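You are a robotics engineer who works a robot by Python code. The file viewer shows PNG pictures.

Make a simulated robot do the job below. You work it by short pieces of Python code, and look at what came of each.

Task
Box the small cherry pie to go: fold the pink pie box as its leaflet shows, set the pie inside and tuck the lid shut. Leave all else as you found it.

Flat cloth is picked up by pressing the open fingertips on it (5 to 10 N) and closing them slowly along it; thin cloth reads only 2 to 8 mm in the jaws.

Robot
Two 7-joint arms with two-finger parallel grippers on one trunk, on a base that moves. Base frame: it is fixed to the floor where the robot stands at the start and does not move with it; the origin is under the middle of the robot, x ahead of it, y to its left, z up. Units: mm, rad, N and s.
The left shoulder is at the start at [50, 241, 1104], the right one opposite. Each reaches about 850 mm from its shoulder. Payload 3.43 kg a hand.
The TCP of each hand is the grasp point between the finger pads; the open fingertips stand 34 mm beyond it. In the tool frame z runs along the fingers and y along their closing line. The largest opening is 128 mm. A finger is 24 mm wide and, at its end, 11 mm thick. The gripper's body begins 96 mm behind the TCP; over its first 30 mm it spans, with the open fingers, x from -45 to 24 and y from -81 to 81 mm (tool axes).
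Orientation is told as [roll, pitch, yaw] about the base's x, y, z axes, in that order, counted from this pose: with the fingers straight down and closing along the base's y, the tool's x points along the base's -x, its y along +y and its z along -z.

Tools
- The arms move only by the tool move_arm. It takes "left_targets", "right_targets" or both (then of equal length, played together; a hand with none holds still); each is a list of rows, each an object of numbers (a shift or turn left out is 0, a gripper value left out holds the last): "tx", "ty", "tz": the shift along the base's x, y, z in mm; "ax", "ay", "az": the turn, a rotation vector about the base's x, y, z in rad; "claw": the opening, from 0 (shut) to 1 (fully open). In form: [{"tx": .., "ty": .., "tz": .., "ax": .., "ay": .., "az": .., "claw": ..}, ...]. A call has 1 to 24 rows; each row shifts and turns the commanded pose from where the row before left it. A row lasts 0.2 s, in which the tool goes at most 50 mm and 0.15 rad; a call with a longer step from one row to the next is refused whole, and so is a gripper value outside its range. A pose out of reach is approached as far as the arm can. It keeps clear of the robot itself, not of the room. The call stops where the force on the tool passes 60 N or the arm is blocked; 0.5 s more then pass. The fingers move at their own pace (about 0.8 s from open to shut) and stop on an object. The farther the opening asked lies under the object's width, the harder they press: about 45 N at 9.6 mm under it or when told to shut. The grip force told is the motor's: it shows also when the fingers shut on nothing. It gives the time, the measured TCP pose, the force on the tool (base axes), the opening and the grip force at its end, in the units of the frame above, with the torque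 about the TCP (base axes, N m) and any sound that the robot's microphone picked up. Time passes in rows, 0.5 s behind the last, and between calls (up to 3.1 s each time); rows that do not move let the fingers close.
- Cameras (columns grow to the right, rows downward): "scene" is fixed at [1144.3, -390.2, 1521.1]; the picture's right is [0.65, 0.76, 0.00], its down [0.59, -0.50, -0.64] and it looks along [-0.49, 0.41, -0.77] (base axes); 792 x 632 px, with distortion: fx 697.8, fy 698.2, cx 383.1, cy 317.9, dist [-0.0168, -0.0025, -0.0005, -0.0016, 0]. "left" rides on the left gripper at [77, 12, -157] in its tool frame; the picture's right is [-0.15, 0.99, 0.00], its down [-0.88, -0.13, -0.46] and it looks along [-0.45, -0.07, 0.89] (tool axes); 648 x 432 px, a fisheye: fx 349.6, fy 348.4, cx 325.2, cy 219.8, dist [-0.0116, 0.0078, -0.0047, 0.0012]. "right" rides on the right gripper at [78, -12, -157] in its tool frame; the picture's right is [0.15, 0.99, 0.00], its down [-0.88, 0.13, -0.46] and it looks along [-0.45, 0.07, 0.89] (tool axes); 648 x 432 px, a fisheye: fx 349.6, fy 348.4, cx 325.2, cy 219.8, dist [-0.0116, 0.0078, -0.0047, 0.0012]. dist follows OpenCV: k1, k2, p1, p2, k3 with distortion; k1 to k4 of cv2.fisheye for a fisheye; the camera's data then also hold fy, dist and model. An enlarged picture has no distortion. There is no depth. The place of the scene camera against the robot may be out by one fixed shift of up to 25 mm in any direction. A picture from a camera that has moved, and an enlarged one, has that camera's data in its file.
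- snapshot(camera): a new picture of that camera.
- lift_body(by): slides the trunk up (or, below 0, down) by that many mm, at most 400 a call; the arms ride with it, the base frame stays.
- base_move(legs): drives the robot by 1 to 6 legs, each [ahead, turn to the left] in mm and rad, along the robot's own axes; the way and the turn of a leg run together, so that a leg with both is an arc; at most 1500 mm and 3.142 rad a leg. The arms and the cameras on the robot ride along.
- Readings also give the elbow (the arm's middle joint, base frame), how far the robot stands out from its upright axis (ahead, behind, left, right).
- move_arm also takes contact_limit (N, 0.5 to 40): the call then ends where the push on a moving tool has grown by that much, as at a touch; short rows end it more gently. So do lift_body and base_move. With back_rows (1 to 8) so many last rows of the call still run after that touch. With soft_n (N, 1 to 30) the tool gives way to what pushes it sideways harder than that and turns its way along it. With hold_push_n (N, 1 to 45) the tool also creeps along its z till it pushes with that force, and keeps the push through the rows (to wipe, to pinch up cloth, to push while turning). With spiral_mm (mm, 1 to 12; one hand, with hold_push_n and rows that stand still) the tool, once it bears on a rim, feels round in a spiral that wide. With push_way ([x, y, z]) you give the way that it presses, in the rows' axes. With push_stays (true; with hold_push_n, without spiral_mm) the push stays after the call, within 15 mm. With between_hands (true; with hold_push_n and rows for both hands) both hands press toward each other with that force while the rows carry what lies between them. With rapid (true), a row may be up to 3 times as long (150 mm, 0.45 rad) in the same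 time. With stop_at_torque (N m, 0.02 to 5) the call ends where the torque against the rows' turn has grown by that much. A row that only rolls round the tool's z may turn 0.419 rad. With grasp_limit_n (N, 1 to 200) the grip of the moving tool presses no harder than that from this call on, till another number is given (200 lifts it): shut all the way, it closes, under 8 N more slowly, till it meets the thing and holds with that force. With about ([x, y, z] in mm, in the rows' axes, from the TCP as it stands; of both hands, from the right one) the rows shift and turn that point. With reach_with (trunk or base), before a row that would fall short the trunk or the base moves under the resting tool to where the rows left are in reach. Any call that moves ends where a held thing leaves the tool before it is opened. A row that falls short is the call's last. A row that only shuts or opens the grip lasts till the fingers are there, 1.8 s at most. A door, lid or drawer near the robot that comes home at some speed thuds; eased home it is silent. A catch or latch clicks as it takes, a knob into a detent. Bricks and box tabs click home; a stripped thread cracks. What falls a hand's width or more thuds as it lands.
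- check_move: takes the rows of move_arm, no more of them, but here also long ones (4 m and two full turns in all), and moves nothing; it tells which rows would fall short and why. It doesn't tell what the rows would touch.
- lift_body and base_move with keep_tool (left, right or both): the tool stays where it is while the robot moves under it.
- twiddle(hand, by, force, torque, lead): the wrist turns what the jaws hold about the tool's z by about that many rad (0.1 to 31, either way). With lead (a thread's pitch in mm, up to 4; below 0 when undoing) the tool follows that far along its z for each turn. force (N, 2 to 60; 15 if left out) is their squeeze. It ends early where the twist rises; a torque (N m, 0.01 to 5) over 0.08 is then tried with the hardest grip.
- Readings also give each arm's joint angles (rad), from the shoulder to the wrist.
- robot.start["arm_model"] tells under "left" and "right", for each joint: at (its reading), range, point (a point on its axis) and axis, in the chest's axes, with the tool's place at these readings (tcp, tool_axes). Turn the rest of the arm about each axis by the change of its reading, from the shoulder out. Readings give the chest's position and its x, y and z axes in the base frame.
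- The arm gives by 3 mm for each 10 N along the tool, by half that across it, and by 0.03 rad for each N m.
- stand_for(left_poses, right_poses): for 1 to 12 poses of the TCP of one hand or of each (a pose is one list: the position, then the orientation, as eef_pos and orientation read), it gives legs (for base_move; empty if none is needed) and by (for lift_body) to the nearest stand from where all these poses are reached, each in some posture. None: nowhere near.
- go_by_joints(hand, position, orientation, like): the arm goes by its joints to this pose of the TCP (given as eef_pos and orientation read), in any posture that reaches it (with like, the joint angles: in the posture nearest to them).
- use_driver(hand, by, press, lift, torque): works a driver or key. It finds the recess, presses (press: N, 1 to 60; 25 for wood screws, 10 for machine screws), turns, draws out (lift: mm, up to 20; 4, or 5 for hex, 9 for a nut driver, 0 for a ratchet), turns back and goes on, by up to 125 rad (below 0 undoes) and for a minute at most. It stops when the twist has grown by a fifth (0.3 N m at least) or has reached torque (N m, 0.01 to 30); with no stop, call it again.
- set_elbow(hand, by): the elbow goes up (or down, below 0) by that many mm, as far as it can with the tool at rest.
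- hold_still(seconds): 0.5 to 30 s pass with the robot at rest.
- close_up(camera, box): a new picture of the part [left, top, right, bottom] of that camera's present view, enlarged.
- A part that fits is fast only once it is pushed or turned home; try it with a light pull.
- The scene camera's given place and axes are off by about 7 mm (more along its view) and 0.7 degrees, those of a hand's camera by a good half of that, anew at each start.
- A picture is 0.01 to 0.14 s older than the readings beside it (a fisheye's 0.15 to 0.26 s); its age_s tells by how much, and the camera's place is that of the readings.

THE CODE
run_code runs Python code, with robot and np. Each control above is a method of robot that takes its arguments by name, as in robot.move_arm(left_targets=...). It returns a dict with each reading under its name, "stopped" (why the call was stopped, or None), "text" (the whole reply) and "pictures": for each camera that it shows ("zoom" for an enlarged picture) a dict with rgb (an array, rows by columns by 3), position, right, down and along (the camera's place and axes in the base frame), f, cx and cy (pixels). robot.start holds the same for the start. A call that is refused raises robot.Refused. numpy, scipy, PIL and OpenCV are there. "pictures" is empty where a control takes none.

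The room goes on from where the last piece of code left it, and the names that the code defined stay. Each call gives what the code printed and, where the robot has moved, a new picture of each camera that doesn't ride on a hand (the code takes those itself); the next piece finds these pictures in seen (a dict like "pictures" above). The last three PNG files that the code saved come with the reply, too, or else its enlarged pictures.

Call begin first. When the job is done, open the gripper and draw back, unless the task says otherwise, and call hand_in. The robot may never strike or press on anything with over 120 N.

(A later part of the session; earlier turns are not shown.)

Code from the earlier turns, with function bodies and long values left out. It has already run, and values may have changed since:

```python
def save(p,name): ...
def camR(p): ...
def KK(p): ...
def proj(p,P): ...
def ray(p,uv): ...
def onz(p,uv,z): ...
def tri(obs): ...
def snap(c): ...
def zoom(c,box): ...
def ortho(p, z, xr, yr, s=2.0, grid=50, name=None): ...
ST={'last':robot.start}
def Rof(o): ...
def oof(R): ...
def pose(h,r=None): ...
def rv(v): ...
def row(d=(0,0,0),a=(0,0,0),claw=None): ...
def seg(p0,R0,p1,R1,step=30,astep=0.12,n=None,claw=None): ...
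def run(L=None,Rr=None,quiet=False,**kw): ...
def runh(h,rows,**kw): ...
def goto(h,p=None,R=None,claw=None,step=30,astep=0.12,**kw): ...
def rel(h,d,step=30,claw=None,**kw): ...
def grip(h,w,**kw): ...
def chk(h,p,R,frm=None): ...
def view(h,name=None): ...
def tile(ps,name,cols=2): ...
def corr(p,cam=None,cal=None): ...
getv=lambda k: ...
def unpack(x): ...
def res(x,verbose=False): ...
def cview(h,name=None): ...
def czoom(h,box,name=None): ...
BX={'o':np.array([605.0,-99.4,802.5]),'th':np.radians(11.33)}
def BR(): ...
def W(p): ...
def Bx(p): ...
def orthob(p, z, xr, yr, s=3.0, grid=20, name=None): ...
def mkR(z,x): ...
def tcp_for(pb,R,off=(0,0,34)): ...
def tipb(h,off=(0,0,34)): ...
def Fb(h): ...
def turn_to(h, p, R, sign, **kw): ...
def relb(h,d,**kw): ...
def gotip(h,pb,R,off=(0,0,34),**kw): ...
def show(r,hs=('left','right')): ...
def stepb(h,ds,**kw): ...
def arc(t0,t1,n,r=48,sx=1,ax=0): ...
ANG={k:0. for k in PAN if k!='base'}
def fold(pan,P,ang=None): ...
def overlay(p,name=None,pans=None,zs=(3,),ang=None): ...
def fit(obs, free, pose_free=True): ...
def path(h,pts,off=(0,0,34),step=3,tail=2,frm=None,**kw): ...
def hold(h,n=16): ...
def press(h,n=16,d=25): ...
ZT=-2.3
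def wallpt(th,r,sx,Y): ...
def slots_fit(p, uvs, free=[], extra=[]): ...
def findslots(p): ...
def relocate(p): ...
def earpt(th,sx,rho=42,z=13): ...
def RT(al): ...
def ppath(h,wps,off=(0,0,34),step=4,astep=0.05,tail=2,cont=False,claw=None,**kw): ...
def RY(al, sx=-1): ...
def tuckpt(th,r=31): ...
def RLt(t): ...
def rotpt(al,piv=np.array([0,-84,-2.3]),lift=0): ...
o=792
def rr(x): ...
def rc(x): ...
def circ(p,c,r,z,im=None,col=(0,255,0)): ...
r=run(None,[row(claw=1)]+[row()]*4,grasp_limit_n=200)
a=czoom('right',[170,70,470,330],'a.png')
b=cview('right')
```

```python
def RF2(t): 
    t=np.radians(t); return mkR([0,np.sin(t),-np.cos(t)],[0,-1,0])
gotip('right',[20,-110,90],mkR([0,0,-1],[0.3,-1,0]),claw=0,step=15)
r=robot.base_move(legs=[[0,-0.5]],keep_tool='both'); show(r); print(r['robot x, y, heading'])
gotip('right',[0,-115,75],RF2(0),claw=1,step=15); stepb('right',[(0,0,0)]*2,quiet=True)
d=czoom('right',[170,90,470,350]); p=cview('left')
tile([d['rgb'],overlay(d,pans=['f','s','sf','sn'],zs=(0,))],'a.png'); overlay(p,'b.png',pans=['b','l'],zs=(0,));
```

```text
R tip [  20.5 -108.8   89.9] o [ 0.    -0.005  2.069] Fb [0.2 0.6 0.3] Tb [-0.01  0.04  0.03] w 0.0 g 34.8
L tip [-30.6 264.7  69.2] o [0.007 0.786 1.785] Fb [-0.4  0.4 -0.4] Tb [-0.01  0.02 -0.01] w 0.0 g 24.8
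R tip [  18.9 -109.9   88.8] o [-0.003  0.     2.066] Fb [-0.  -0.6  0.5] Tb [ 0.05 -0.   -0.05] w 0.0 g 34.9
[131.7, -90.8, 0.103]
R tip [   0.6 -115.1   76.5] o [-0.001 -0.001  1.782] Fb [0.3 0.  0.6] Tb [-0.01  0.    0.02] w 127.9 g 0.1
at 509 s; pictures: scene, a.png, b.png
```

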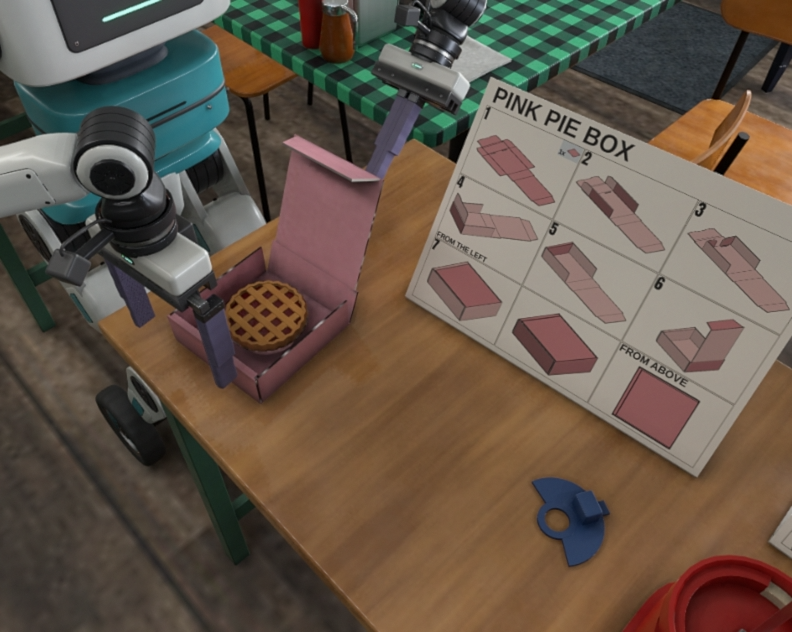

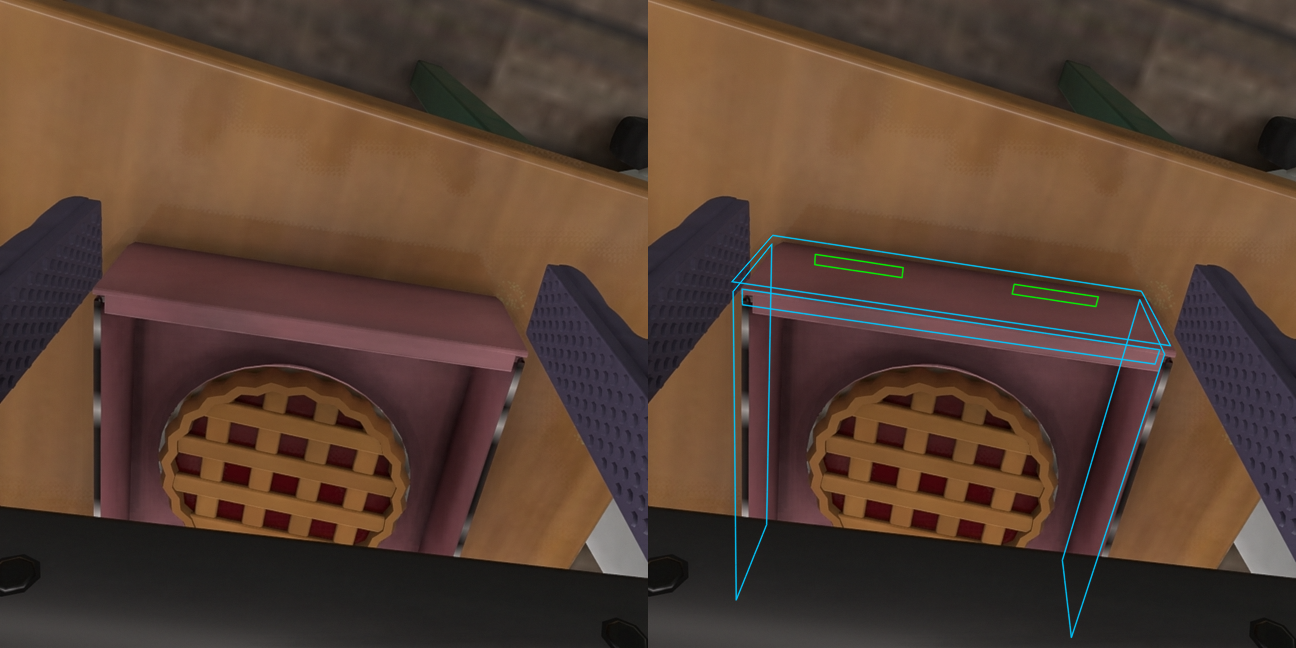

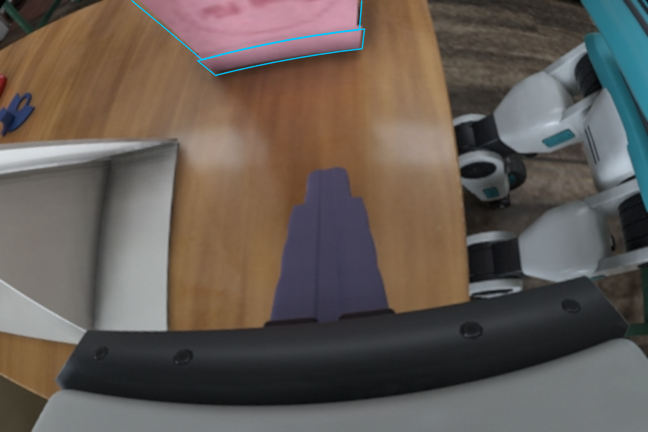

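```python
BXS={'o':BX['o'].copy(),'th':BX['th']}
fit([(d,'f',(79.5,-132.8,0),(94,293)),(d,'f',(-79.5,-132.8,0),(527,354)),(d,'f',(79.5,-82.5,0),(133,242)),(d,'f',(-79.5,-82.5,0),(497,297))],[])
offE=(-12,0,34)   # the +Y edge of the right fingertips
gotip('right',[0,-100,70],RF2(20),offE,claw=50/128,step=10)
gotip('right',[0,-95,32],RF2(20),offE,step=8)
path('right',[[0,-85.5,32]],offE,step=2)
def lidpose(b,beta,r,tilt,X=0):
    b=np.radians(b); be=np.radians(beta)
    Hl=np.array([82.5+48.5*np.cos(b),1.5+48.5*np.sin(b)])
    P=Hl+r*np.array([-np.cos(be),np.sin(be)]); n=np.array([np.sin(be),np.cos(be)])
    t=np.radians(tilt); x=np.array([-np.cos(t),np.sin(t)])
    c=P+n*(1.5+12*abs(x@n))
    return ([X,c[0],c[1]+ZT],RLt(tilt))
w=lidpose(66.5,113,110,55); print(w[0])
gotip('left',[0,230,140],RLt(55),step=15)
gotip('left',np.array(w[0])+[0,12,-4],RLt(55),step=10)
czoom('scene',[140,80,460,410],'a.png'); czoom('right',[170,90,470,350],'b.png');
```

```text
o [ 600.812 -140.594  802.5  ] th 12.17 {} res mm [-0.5 -0.7  0.5 -0.2 -0.6  0.9  0.7  0.6]
R tip [   0.3 -111.    64.4] o [ 0.003 -0.347  1.78 ] Fb [ 0.5  0.3 -0.2] Tb [0.   0.   0.02] w 49.8 g 0.1
R tip [   0.5 -105.8   27.8] o [-0.003 -0.352  1.783] Fb [ 0.8  0.7 -0.1] Tb [-0.02  0.01 -0.03] w 49.8 g 0.1
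R tip [ -0.6 -99.1  28.9] o [-0.004 -0.349  1.78 ] Fb [-0.5 -1.4 -0.4] Tb [-0.01  0.02 -0.04] w 49.8 g 0.0
[0, np.float64(155.56809991855033), np.float64(140.37054531922047)]
L tip [ -1.9 229.3 140.7] o [-0.003  0.958  1.776] Fb [-0.   0.7  0. ] Tb [-0.01 -0.03  0.03] w 0.0 g 25.1
L tip [  0.7 167.2 137.8] o [0.002 0.96  1.785] Fb [-0.2  0.6  0.6] Tb [ 0.    0.01 -0.04] w 0.0 g 25.2
at 516 s; pictures: scene, a.png, b.png
```

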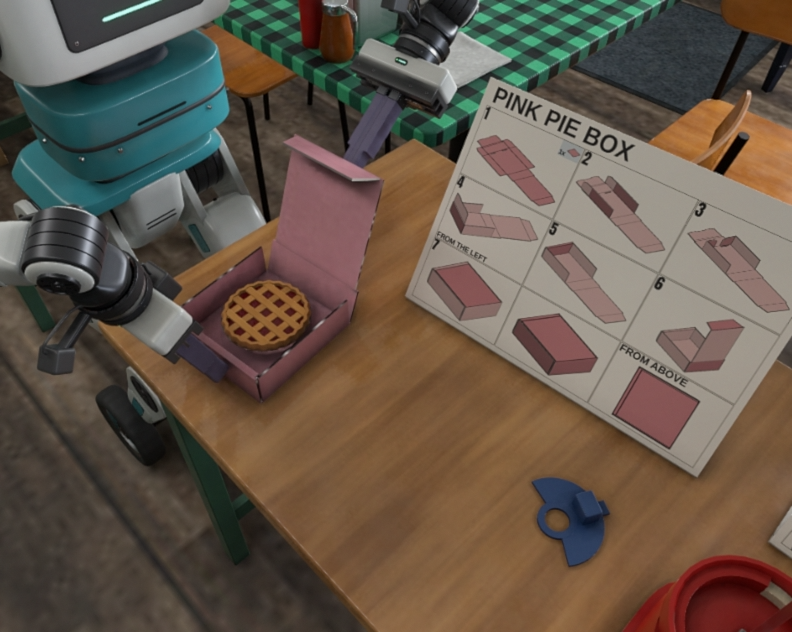

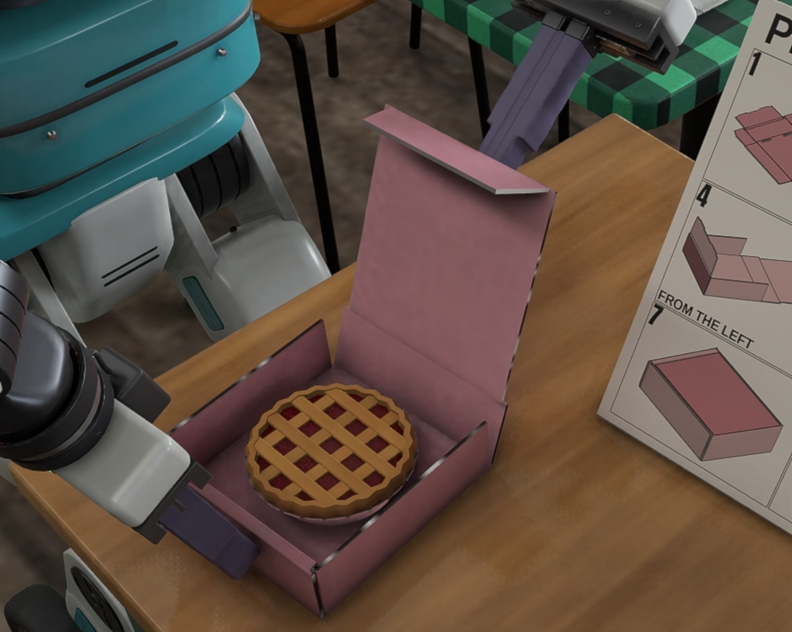

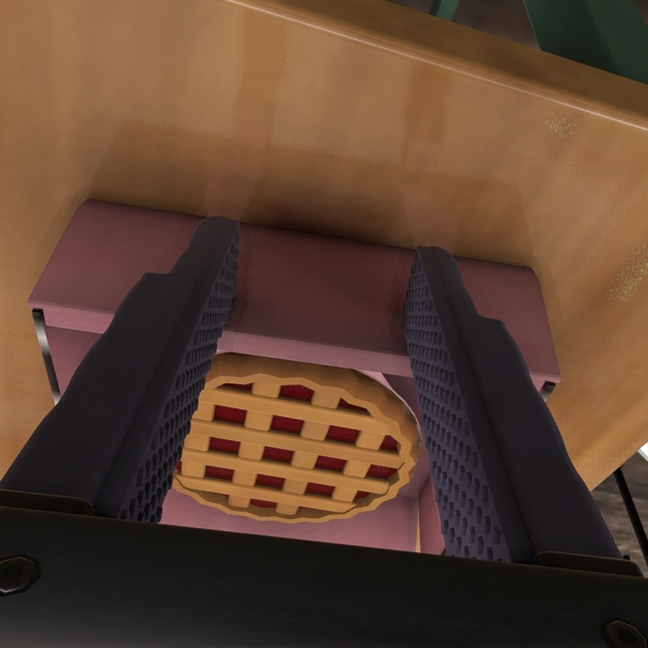

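```python
wps=[lidpose(66.5,113,110,55),lidpose(73,101,110,55),lidpose(80,88,110,52),lidpose(86,75,110,48),lidpose(90,62,110,43),lidpose(90,52,110,40)]
ppath('left',wps,step=6,tail=1); show(ST['last'],['right'])
a=czoom('scene',[140,130,420,410])
wps=[lidpose(90,44,110,36),lidpose(90,36,110,33),lidpose(90,28,110,30),lidpose(90,22,110,28)]
ppath('left',wps,step=5,cont=True); show(ST['last'],['right'])
b=czoom('scene',[140,130,420,410]); tile([a,b],'a.png'); d=czoom('right',[170,90,470,350],'b.png');
```

```text
L tip [ -0.3  16.9 138.4] o [0.001 0.705 1.785] Fb [0.2 0.8 0.6] Tb [-0.08  0.01 -0.01] w 0.0 g 24.9
R tip [ -0.6 -98.7  29. ] o [-0.005 -0.351  1.784] Fb [-0.2 -0.6  0.5] Tb [-0.05  0.01 -0.04] w 49.8 g 0.0
L tip [ -0.  -18.4  93. ] o [-0.002  0.495  1.788] Fb [-1.   0.2  0.6] Tb [-0.01  0.01 -0.01] w 0.0 g 25.2
R tip [ -0.7 -98.6  29.1] o [-0.005 -0.351  1.784] Fb [-0.1 -0.2  0.2] Tb [-0.03 -0.03 -0.04] w 49.8 g 0.0
at 526 s; pictures: scene, a.png, b.png
```

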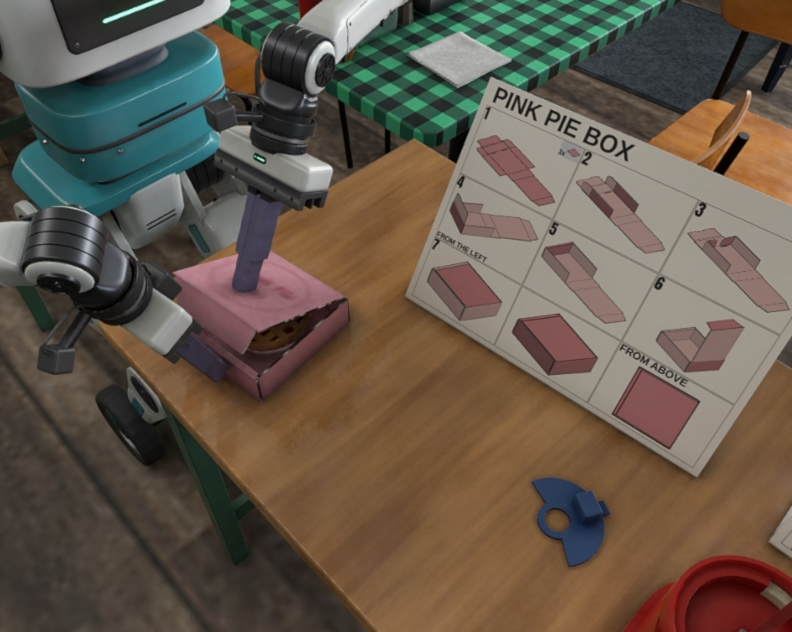

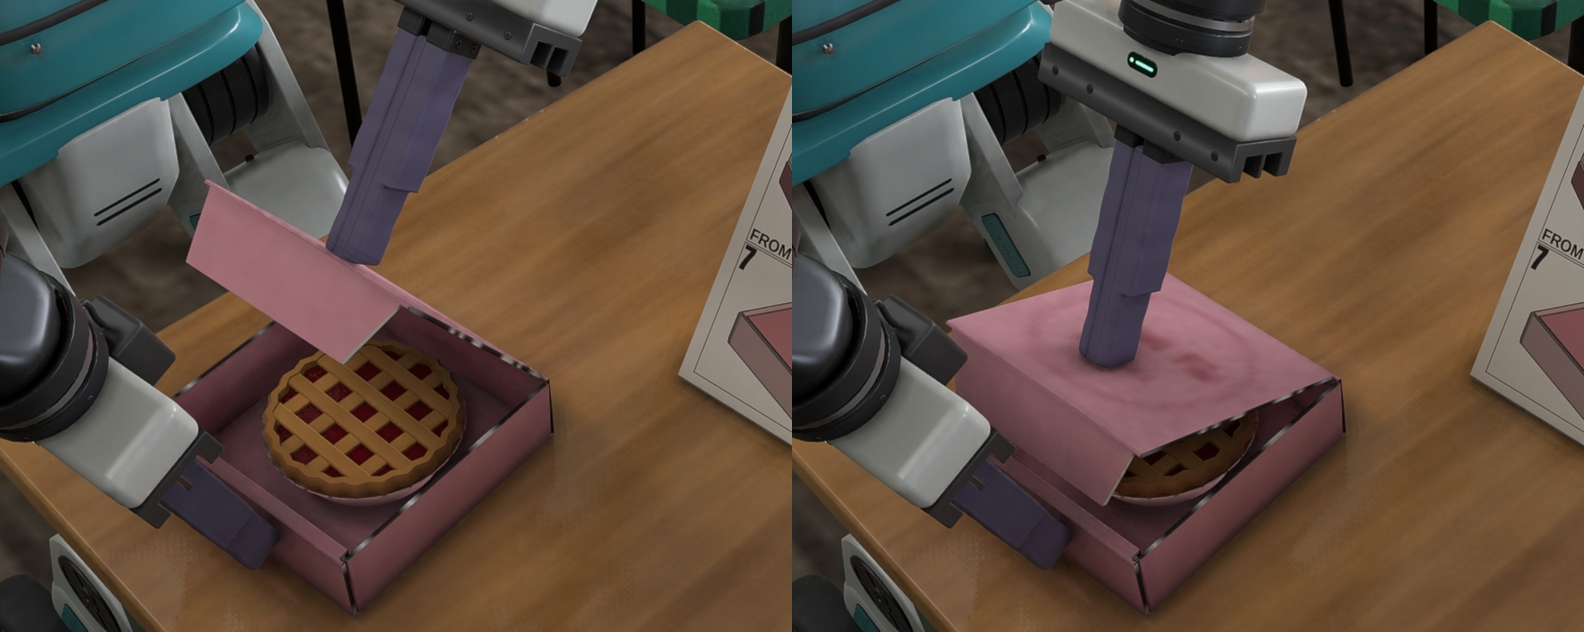

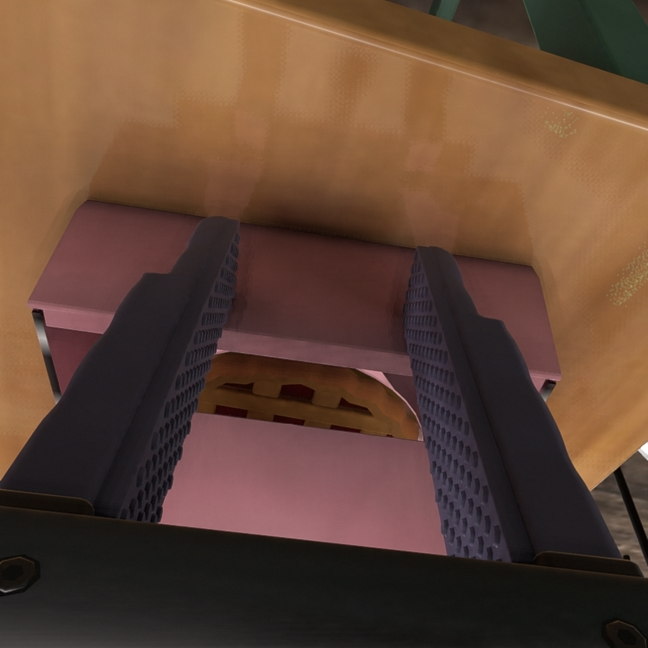

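```python
def sfit(obs,free):
    keep=dict(BX); BX.update(BXS); fit(obs,free); BXS.update(o=BX['o'].copy(),th=BX['th']); return keep
ANG.update(b=88,l=70,t=89)
keep=sfit([(b,'f',(79.5,-82.5,0),(1147-o,613)),(b,'f',(79.5,-132.8,0),(1137-o,559)),(b,'b',(78,82.5,0),(1345-o,432)),(b,'b',(78,131,0),(1342-o,379)),(b,'l',(73.5,286,0),(1140-o,457)),(b,'l',(-73.5,286,0),(947-o,321)),(b,'t',(57,326,0),(1108-o,503))],['b','l','t'])
overlay(b,'a.png',pans=['b','l','t','f'],zs=(0,)); BX.update(keep)
print('tuck tip outer, hinge t',fold('t',[(0,326,0),(0,286,1.5)]))
overlay(d,'b.png',pans=['t','f','s'],zs=(0,));
```

```text
o [ 603.929 -141.079  802.5  ] th 11.93 {'b': np.float64(94.8), 'l': np.float64(61.9), 't': np.float64(96.4)} res mm [ 0.2  0.  -2.1  0.9  1.8 -1.9 -0.8 -0.1 -0.1 -0.5  0.4 -0.   0.3  0.6]
tuck tip outer, hinge t [[  0.    -76.947  73.362]
 [  0.    -63.856 111.189]]
at 526 s; pictures: a.png, b.png
```

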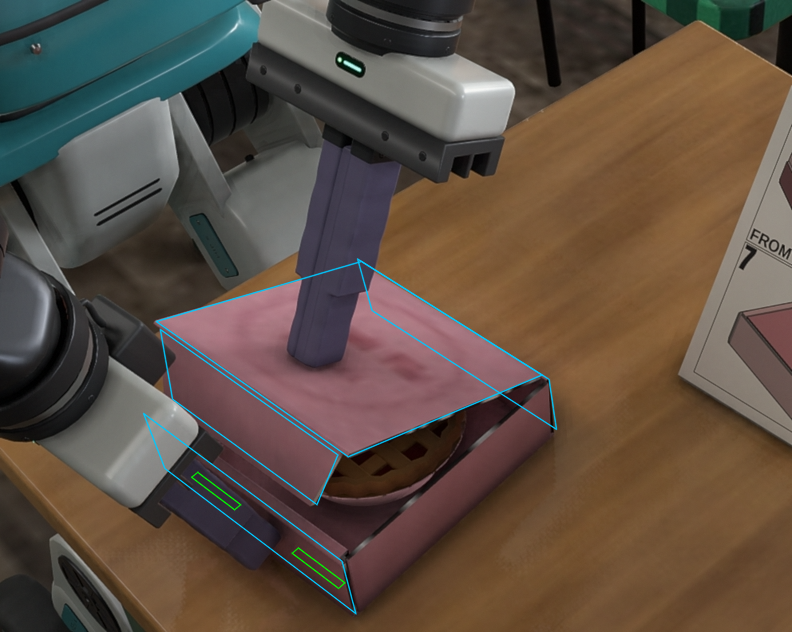

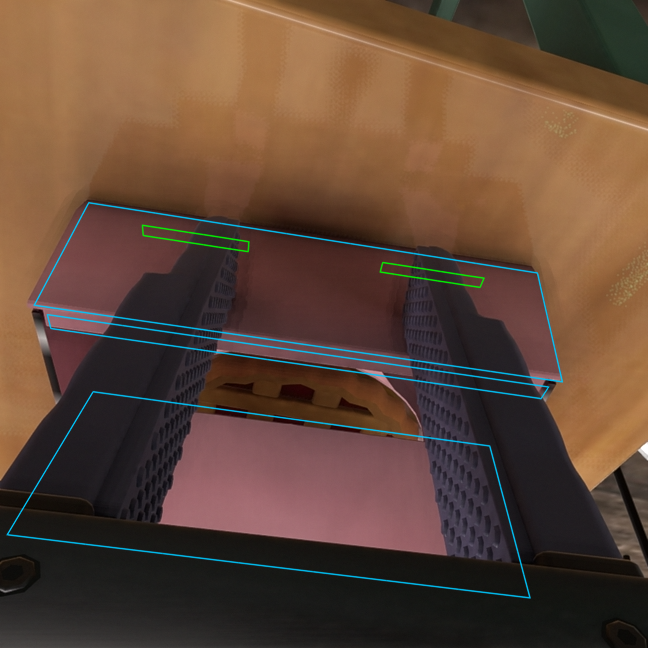

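```python
ppath('right',[([0,-92,36],RF2(20)),([0,-92,57],RF2(10))],offE,step=4)
ppath('left',[lidpose(90,18,110,28)],step=3,cont=True)
ppath('right',[([0,-68,57],RF2(10))],offE,step=2,cont=True)
b=czoom('scene',[160,240,370,410],'a.png'); d=czoom('right',[170,90,470,350],'b.png');
```

```text
R tip [  -0.  -102.4   53.6] o [ 0.    -0.17   1.785] Fb [-0.2  0.5 -0.1] Tb [-0.02  0.01 -0.01] w 49.8 g 0.0
L tip [  0.6 -21.3  86. ] o [-0.003  0.498  1.787] Fb [0.7 0.3 0.3] Tb [-0.   -0.02 -0.01] w 0.0 g 25.2
R tip [ -0.7 -78.6  54.6] o [ 0.    -0.168  1.783] Fb [-1.3 -1.3 -1.2] Tb [-0.02  0.06 -0.03] w 50.1 g 0.1
at 533 s; pictures: scene, a.png, b.png
```

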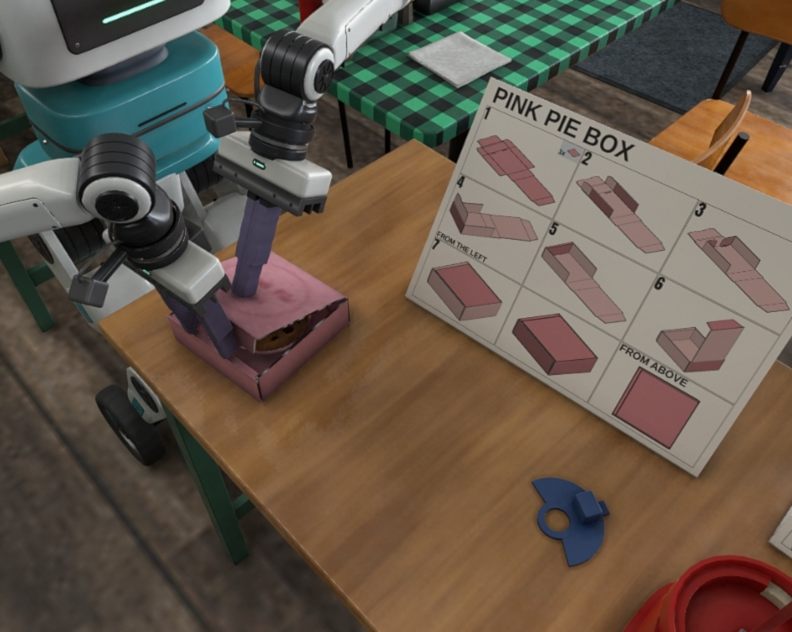

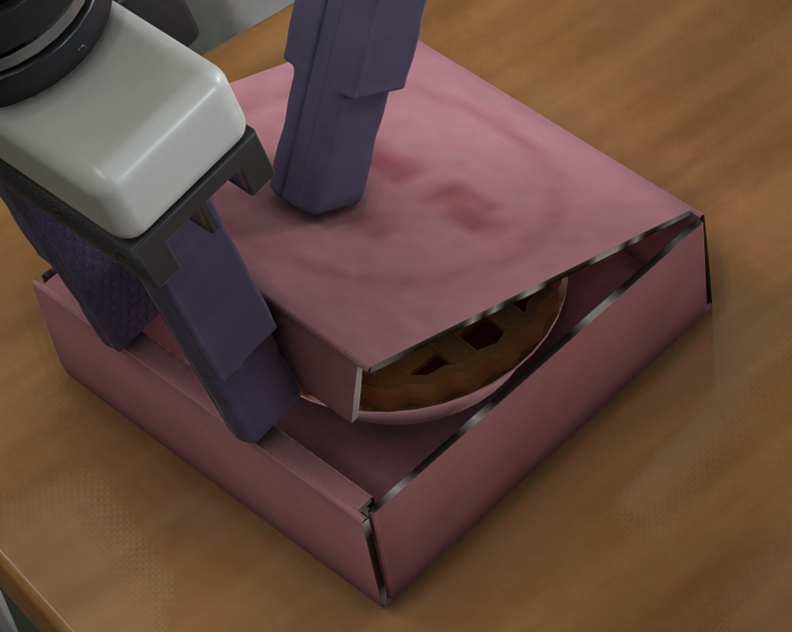

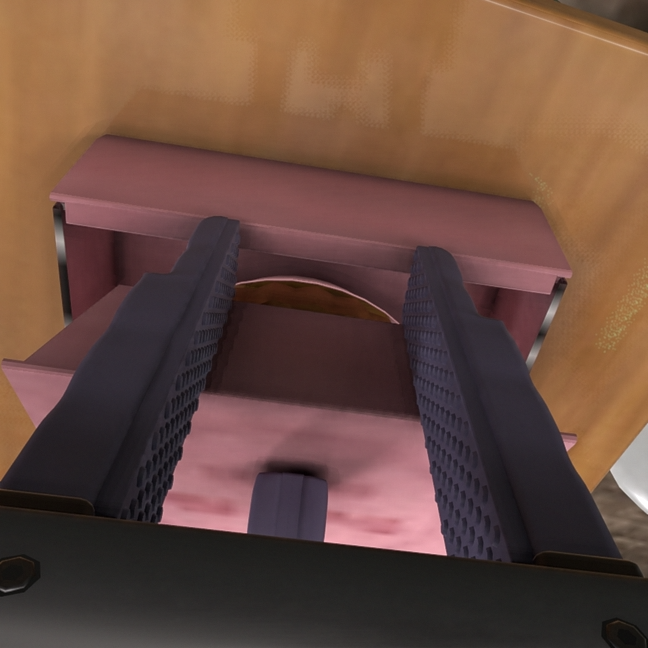

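```python
ppath('left',[lidpose(90,14.5,110,28)],step=2,cont=True)
ppath('right',[([0,-70,57],RF2(10))],offE,step=2,cont=True,tail=0)
ppath('left',[lidpose(90,11,110,28)],step=2,cont=True)
a=czoom('scene',[160,240,370,410])
ppath('right',[([0,-94,57],RF2(10))],offE,step=2,cont=True)
b=czoom('scene',[160,240,370,410]); tile([a,b],'a.png'); d=czoom('right',[170,90,470,350],'b.png');
```

```text
L tip [ -0.  -24.7  81. ] o [-0.003  0.495  1.788] Fb [1.  0.8 1.4] Tb [ 0.04 -0.03 -0.01] w 0.0 g 25.9
R tip [ -0.6 -80.5  55. ] o [ 0.    -0.17   1.783] Fb [ 0.8 -1.2  0.6] Tb [-0.01 -0.01 -0.04] w 50.2 g 0.1
L tip [  0.5 -26.1  74.9] o [0.001 0.495 1.79 ] Fb [-1.4  1.7  4.8] Tb [ 0.01  0.08 -0.02] w 0.0 g 25.9
R tip [   0.  -105.3   54.4] o [ 0.001 -0.173  1.786] Fb [-0.3  0.1 -0.2] Tb [ 0.05 -0.02 -0.02] w 50.2 g 0.0
at 539 s; pictures: scene, a.png, b.png
```

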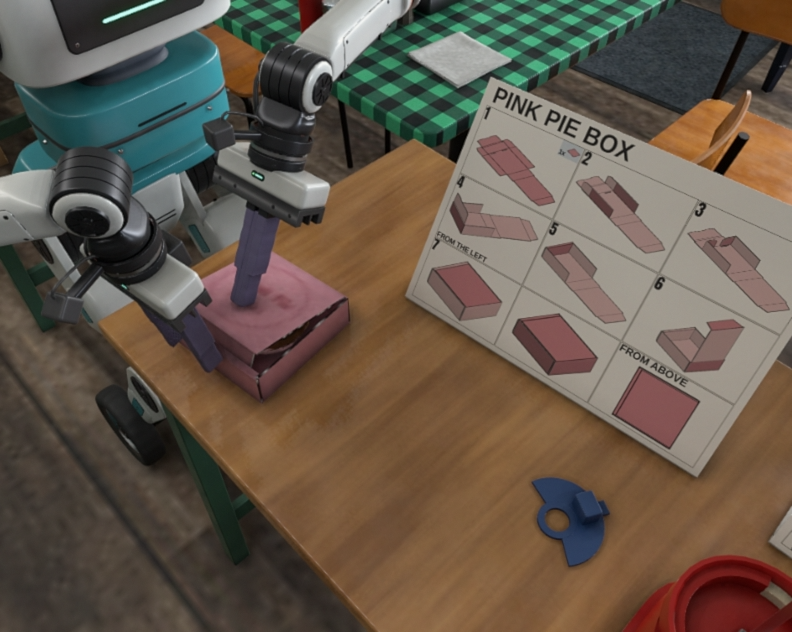

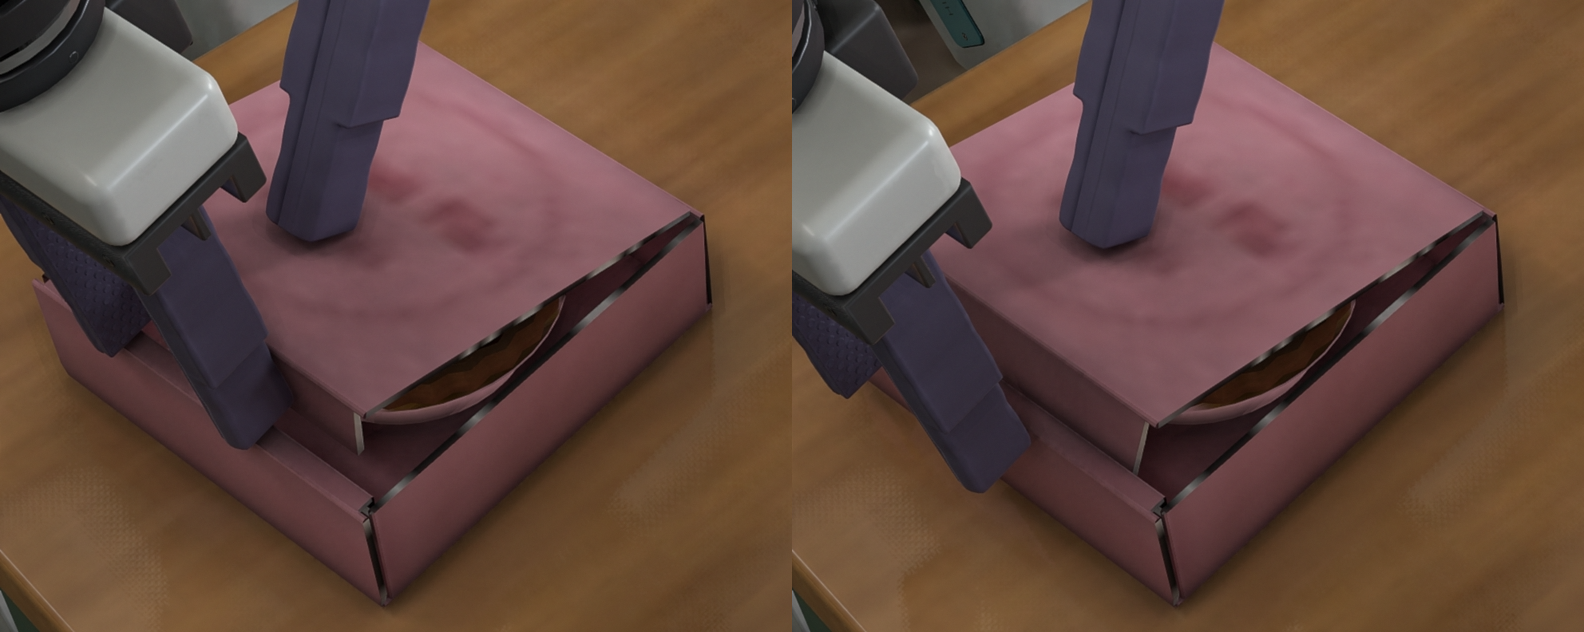

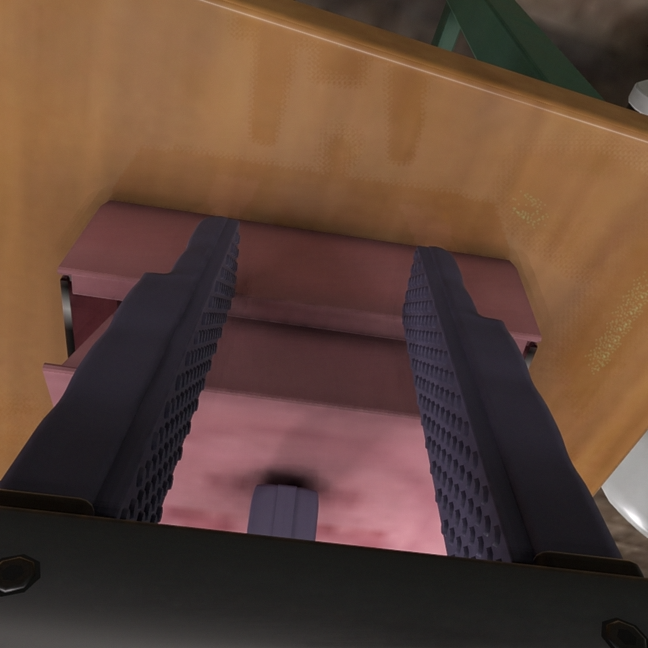

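```python
for be in (8,5,3,1.5,0):
    ppath('left',[lidpose(89,be,110,28)],step=1.5,cont=True)
    if Fb('left')[2]>8: break
b=czoom('scene',[160,240,370,410],'a.png'); d=czoom('right',[170,90,470,350],'b.png'); cview('left','c.png');
```

```text
L tip [ -1.4 -27.4  69.3] o [-0.004  0.498  1.789] Fb [ 1.6 -0.5  1.5] Tb [-0.03 -0.06 -0.02] w 0.0 g 25.5
L tip [  0.  -26.2  64. ] o [-0.002  0.498  1.789] Fb [0.  0.2 1.5] Tb [-0.01 -0.04  0.02] w 0.0 g 25.2
L tip [ -0.3 -27.7  61.1] o [-0.002  0.498  1.789] Fb [0.  0.5 0.8] Tb [-0.03  0.02  0.  ] w 0.0 g 24.9
L tip [  0.4 -26.5  57.7] o [-0.002  0.498  1.789] Fb [-0.4 -0.8  0.7] Tb [-0.04  0.01  0.  ] w 0.0 g 25.4
L tip [  0.3 -26.6  56.2] o [-0.003  0.495  1.788] Fb [-0.4  0.8  1.7] Tb [ 0.01 -0.05 -0.02] w 0.0 g 25.2
at 545 s; pictures: scene, a.png, b.png, c.png
```

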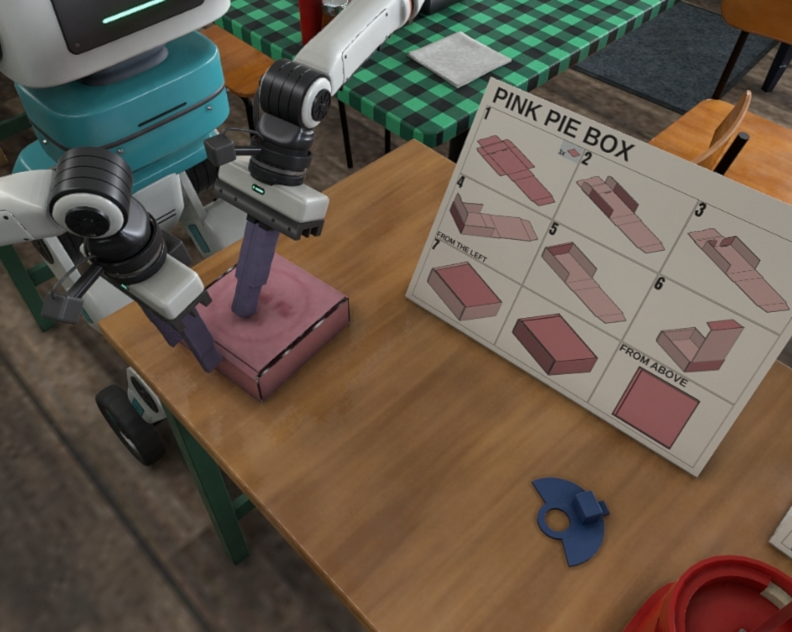

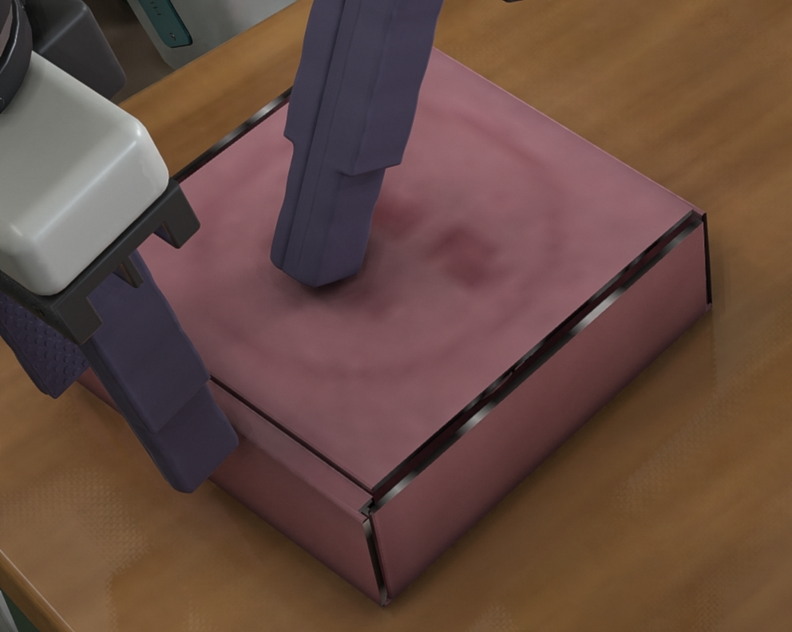

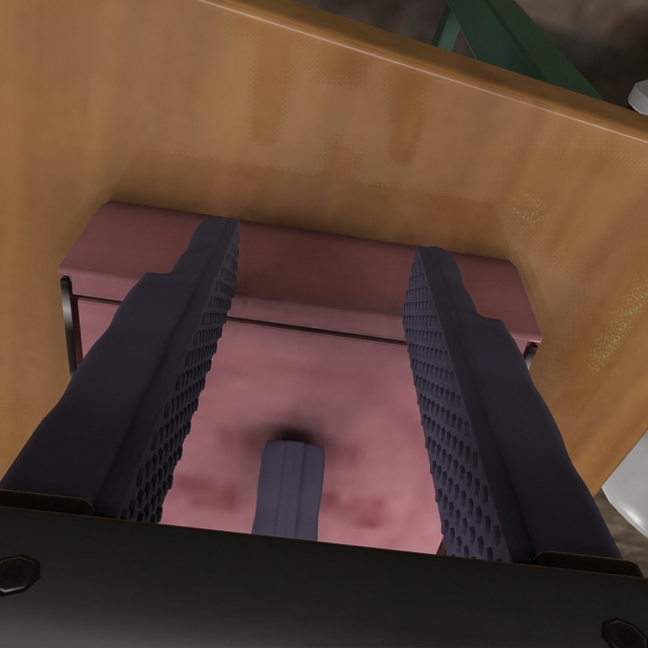

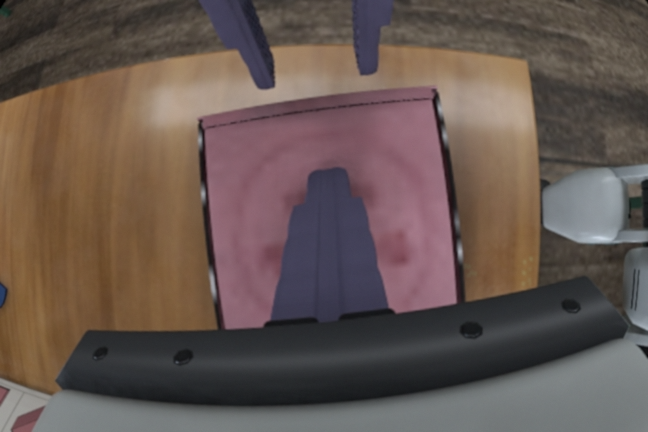

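```python
for i in range(6):
    r=stepb('left',[(0,0,-1)]+[(0,0,0)]*3); print('   ',r.get('left_mean force'))
    if 'heard' in r['text'] or Fb('left')[2]>5: break
b=czoom('scene',[160,240,370,410],'a.png'); czoom('scene',[225,330,305,400],'b.png');
```

```text
L tip [ -0.9 -25.9  54.6] o [-0.002  0.497  1.787] Fb [-0.2 -0.1  1.1] Tb [ 0.01 -0.02 -0.01] w 0.0 g 24.6
    [0.2, -0.13, 0.89]
L tip [ -1.2 -27.8  52.7] o [-0.002  0.497  1.787] Fb [-0.6  0.2  1.8] Tb [-0.03  0.01 -0.03] w 0.0 g 25.3
    [0.27, -0.21, 0.68]
L tip [ -1.2 -27.8  52.8] o [-0.002  0.497  1.787] Fb [-0.6 -0.3  0.4] Tb [0.   0.   0.01] w 0.0 g 25.3
    [-0.18, -0.14, 0.34]
L tip [ -0.3 -26.8  50.8] o [0.003 0.49  1.792] Fb [-0.  -0.2  1.2] Tb [ 0.    0.02 -0.02] w 0.0 g 25.3
    [0.2, 0.09, 0.68]
L tip [ -0.7 -26.6  50.6] o [0.003 0.49  1.792] Fb [0.5 1.  0.8] Tb [-0.01 -0.02  0.  ] w 0.0 g 25.4
    [0.94, 0.35, 1.34]
L tip [ -0.8 -26.8  50.1] o [0.003 0.489 1.79 ] Fb [-1.4  2.1  3.4] Tb [ 0.06  0.04 -0.02] w 0.0 g 25.0
    [-0.88, 2.01, 3.58]
at 550 s; pictures: scene, a.png, b.png
```

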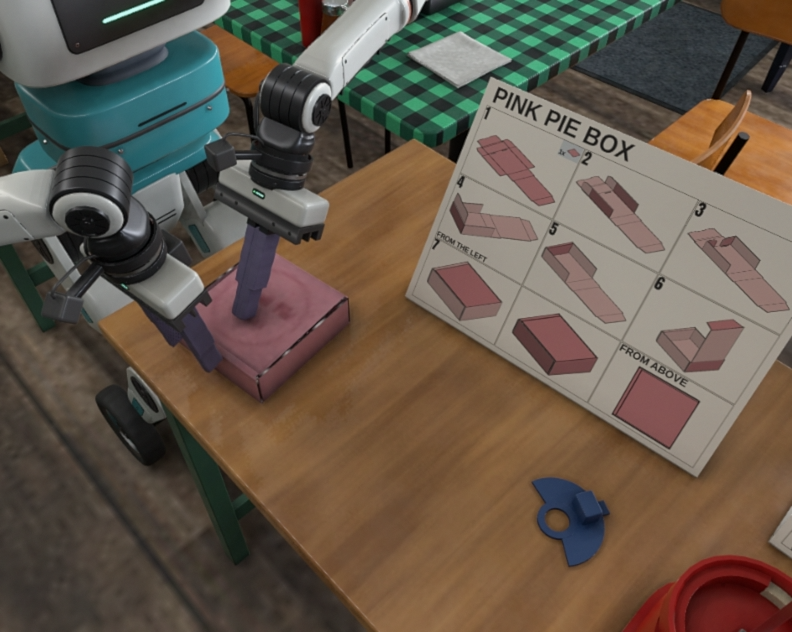

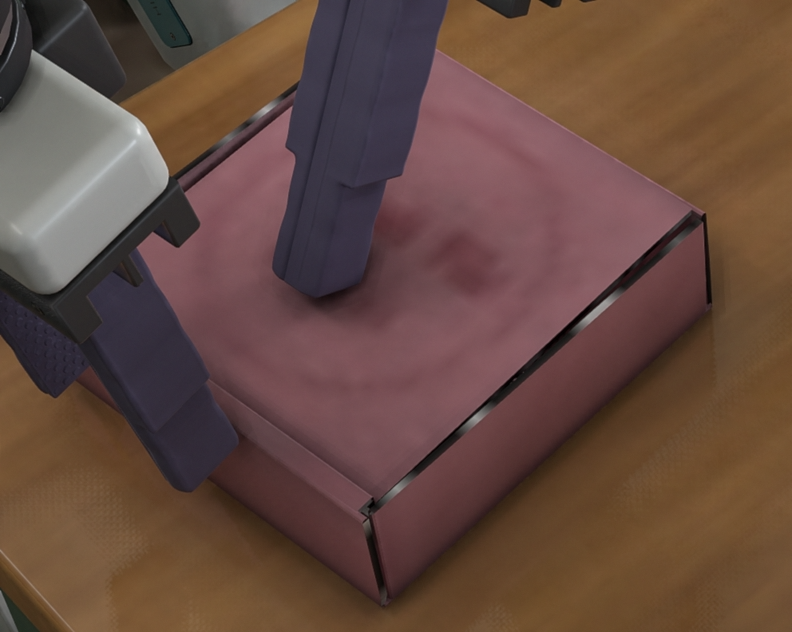

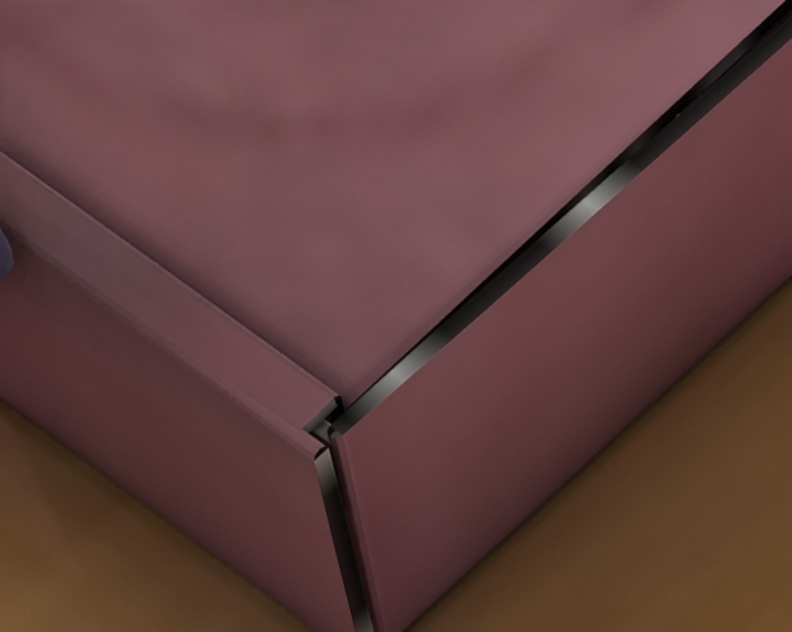

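```python
ims=[]
for i in range(4):
    r=stepb('left',[(0,0,1)]*4+[(0,0,0)]*3); print('   ',r.get('left_mean force'))
    ims.append(czoom('scene',[160,240,370,410]))
tile(ims,'a.png')
```

```text
L tip [  1.5 -27.7  55. ] o [0.003 0.49  1.792] Fb [-0.2 -0.9 -0.1] Tb [-0.04 -0.03  0.01] w 0.0 g 25.1
    [-0.21, -0.35, 0.46]
L tip [ -1.4 -27.3  56.7] o [0.003 0.49  1.792] Fb [-0.6 -0.8  0.4] Tb [-0.07  0.01 -0.02] w 0.0 g 25.4
    [-0.18, 0.11, 0.04]
L tip [  0.2 -26.7  61.2] o [0.003 0.49  1.793] Fb [ 0.1 -0.8  0.1] Tb [-0.01 -0.02  0.01] w 0.0 g 25.5
    [0.06, -0.08, 0.19]
L tip [ -0.2 -27.2  63.7] o [0.003 0.491 1.79 ] Fb [-0.1 -0.6 -0.2] Tb [ 0.01 -0.01  0.01] w 0.0 g 25.3
    [-0.02, 0.03, -0.01]
at 556 s; pictures: scene, a.png
```

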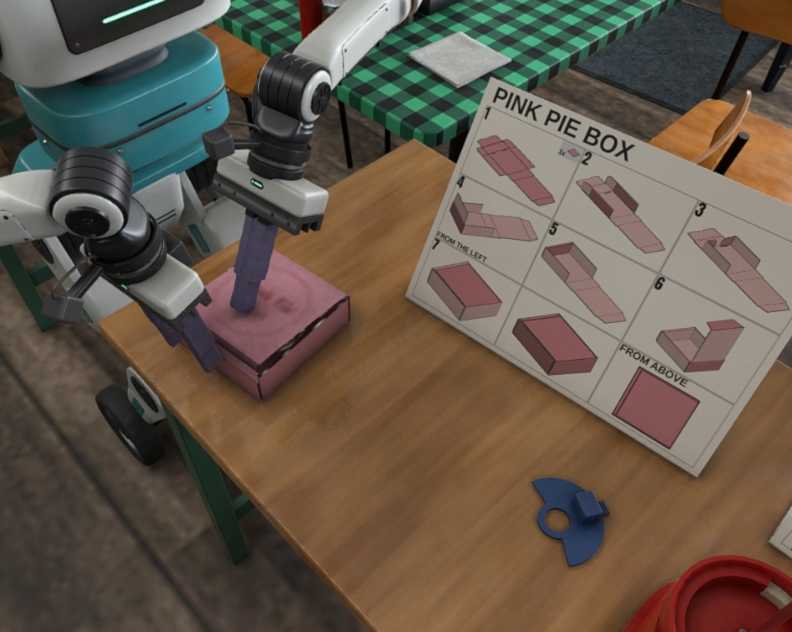

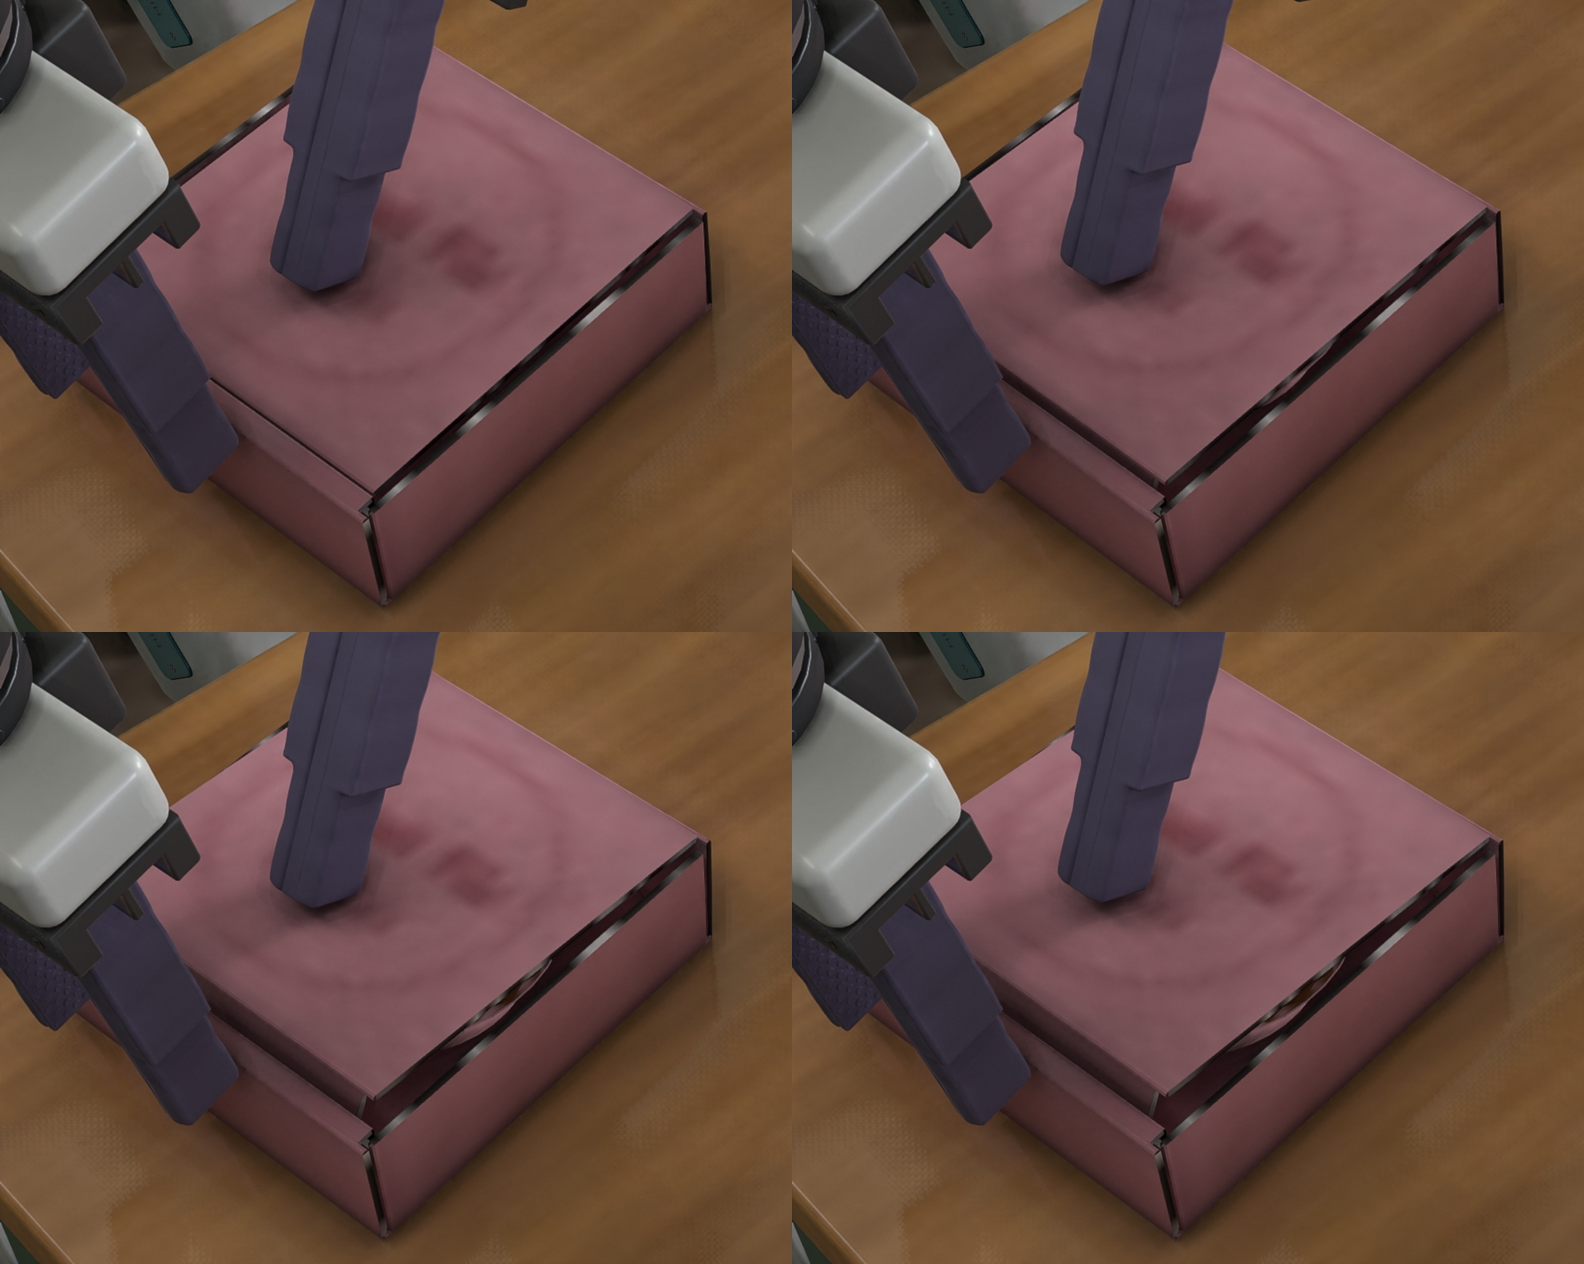

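```python
ims=[]
for i in range(4):
    r=stepb('left',[(0,0.3,1.5)]*6+[(0,0,0)]*3); print('   ',r.get('left_mean force'))
    ims.append(czoom('scene',[160,220,390,410]))
tile(ims,'a.png')
```

```text
L tip [ -1.2 -26.   74.6] o [0.003 0.491 1.79 ] Fb [-0.7  0.2  0.4] Tb [-0.02 -0.03  0.  ] w 0.0 g 25.4
    [-0.16, 0.05, 0.08]
L tip [ -0.8 -24.4  81.4] o [0.003 0.491 1.79 ] Fb [0.1 0.2 0.5] Tb [ 0.02 -0.    0.  ] w 0.0 g 25.4
    [-0.21, -0.02, -0.18]
L tip [ -0.  -22.3  92. ] o [0.003 0.491 1.791] Fb [ 0.3 -0.2  0.3] Tb [-0.03  0.02  0.  ] w 0.0 g 25.2
    [-0.24, -0.25, -0.39]
L tip [ -1.2 -18.7 101.6] o [0.003 0.49  1.792] Fb [-0.3 -0.6 -0.6] Tb [-0.02 -0.02 -0.03] w 0.0 g 25.5
    [-0.02, 0.19, 0.13]
at 564 s; pictures: scene, a.png
```

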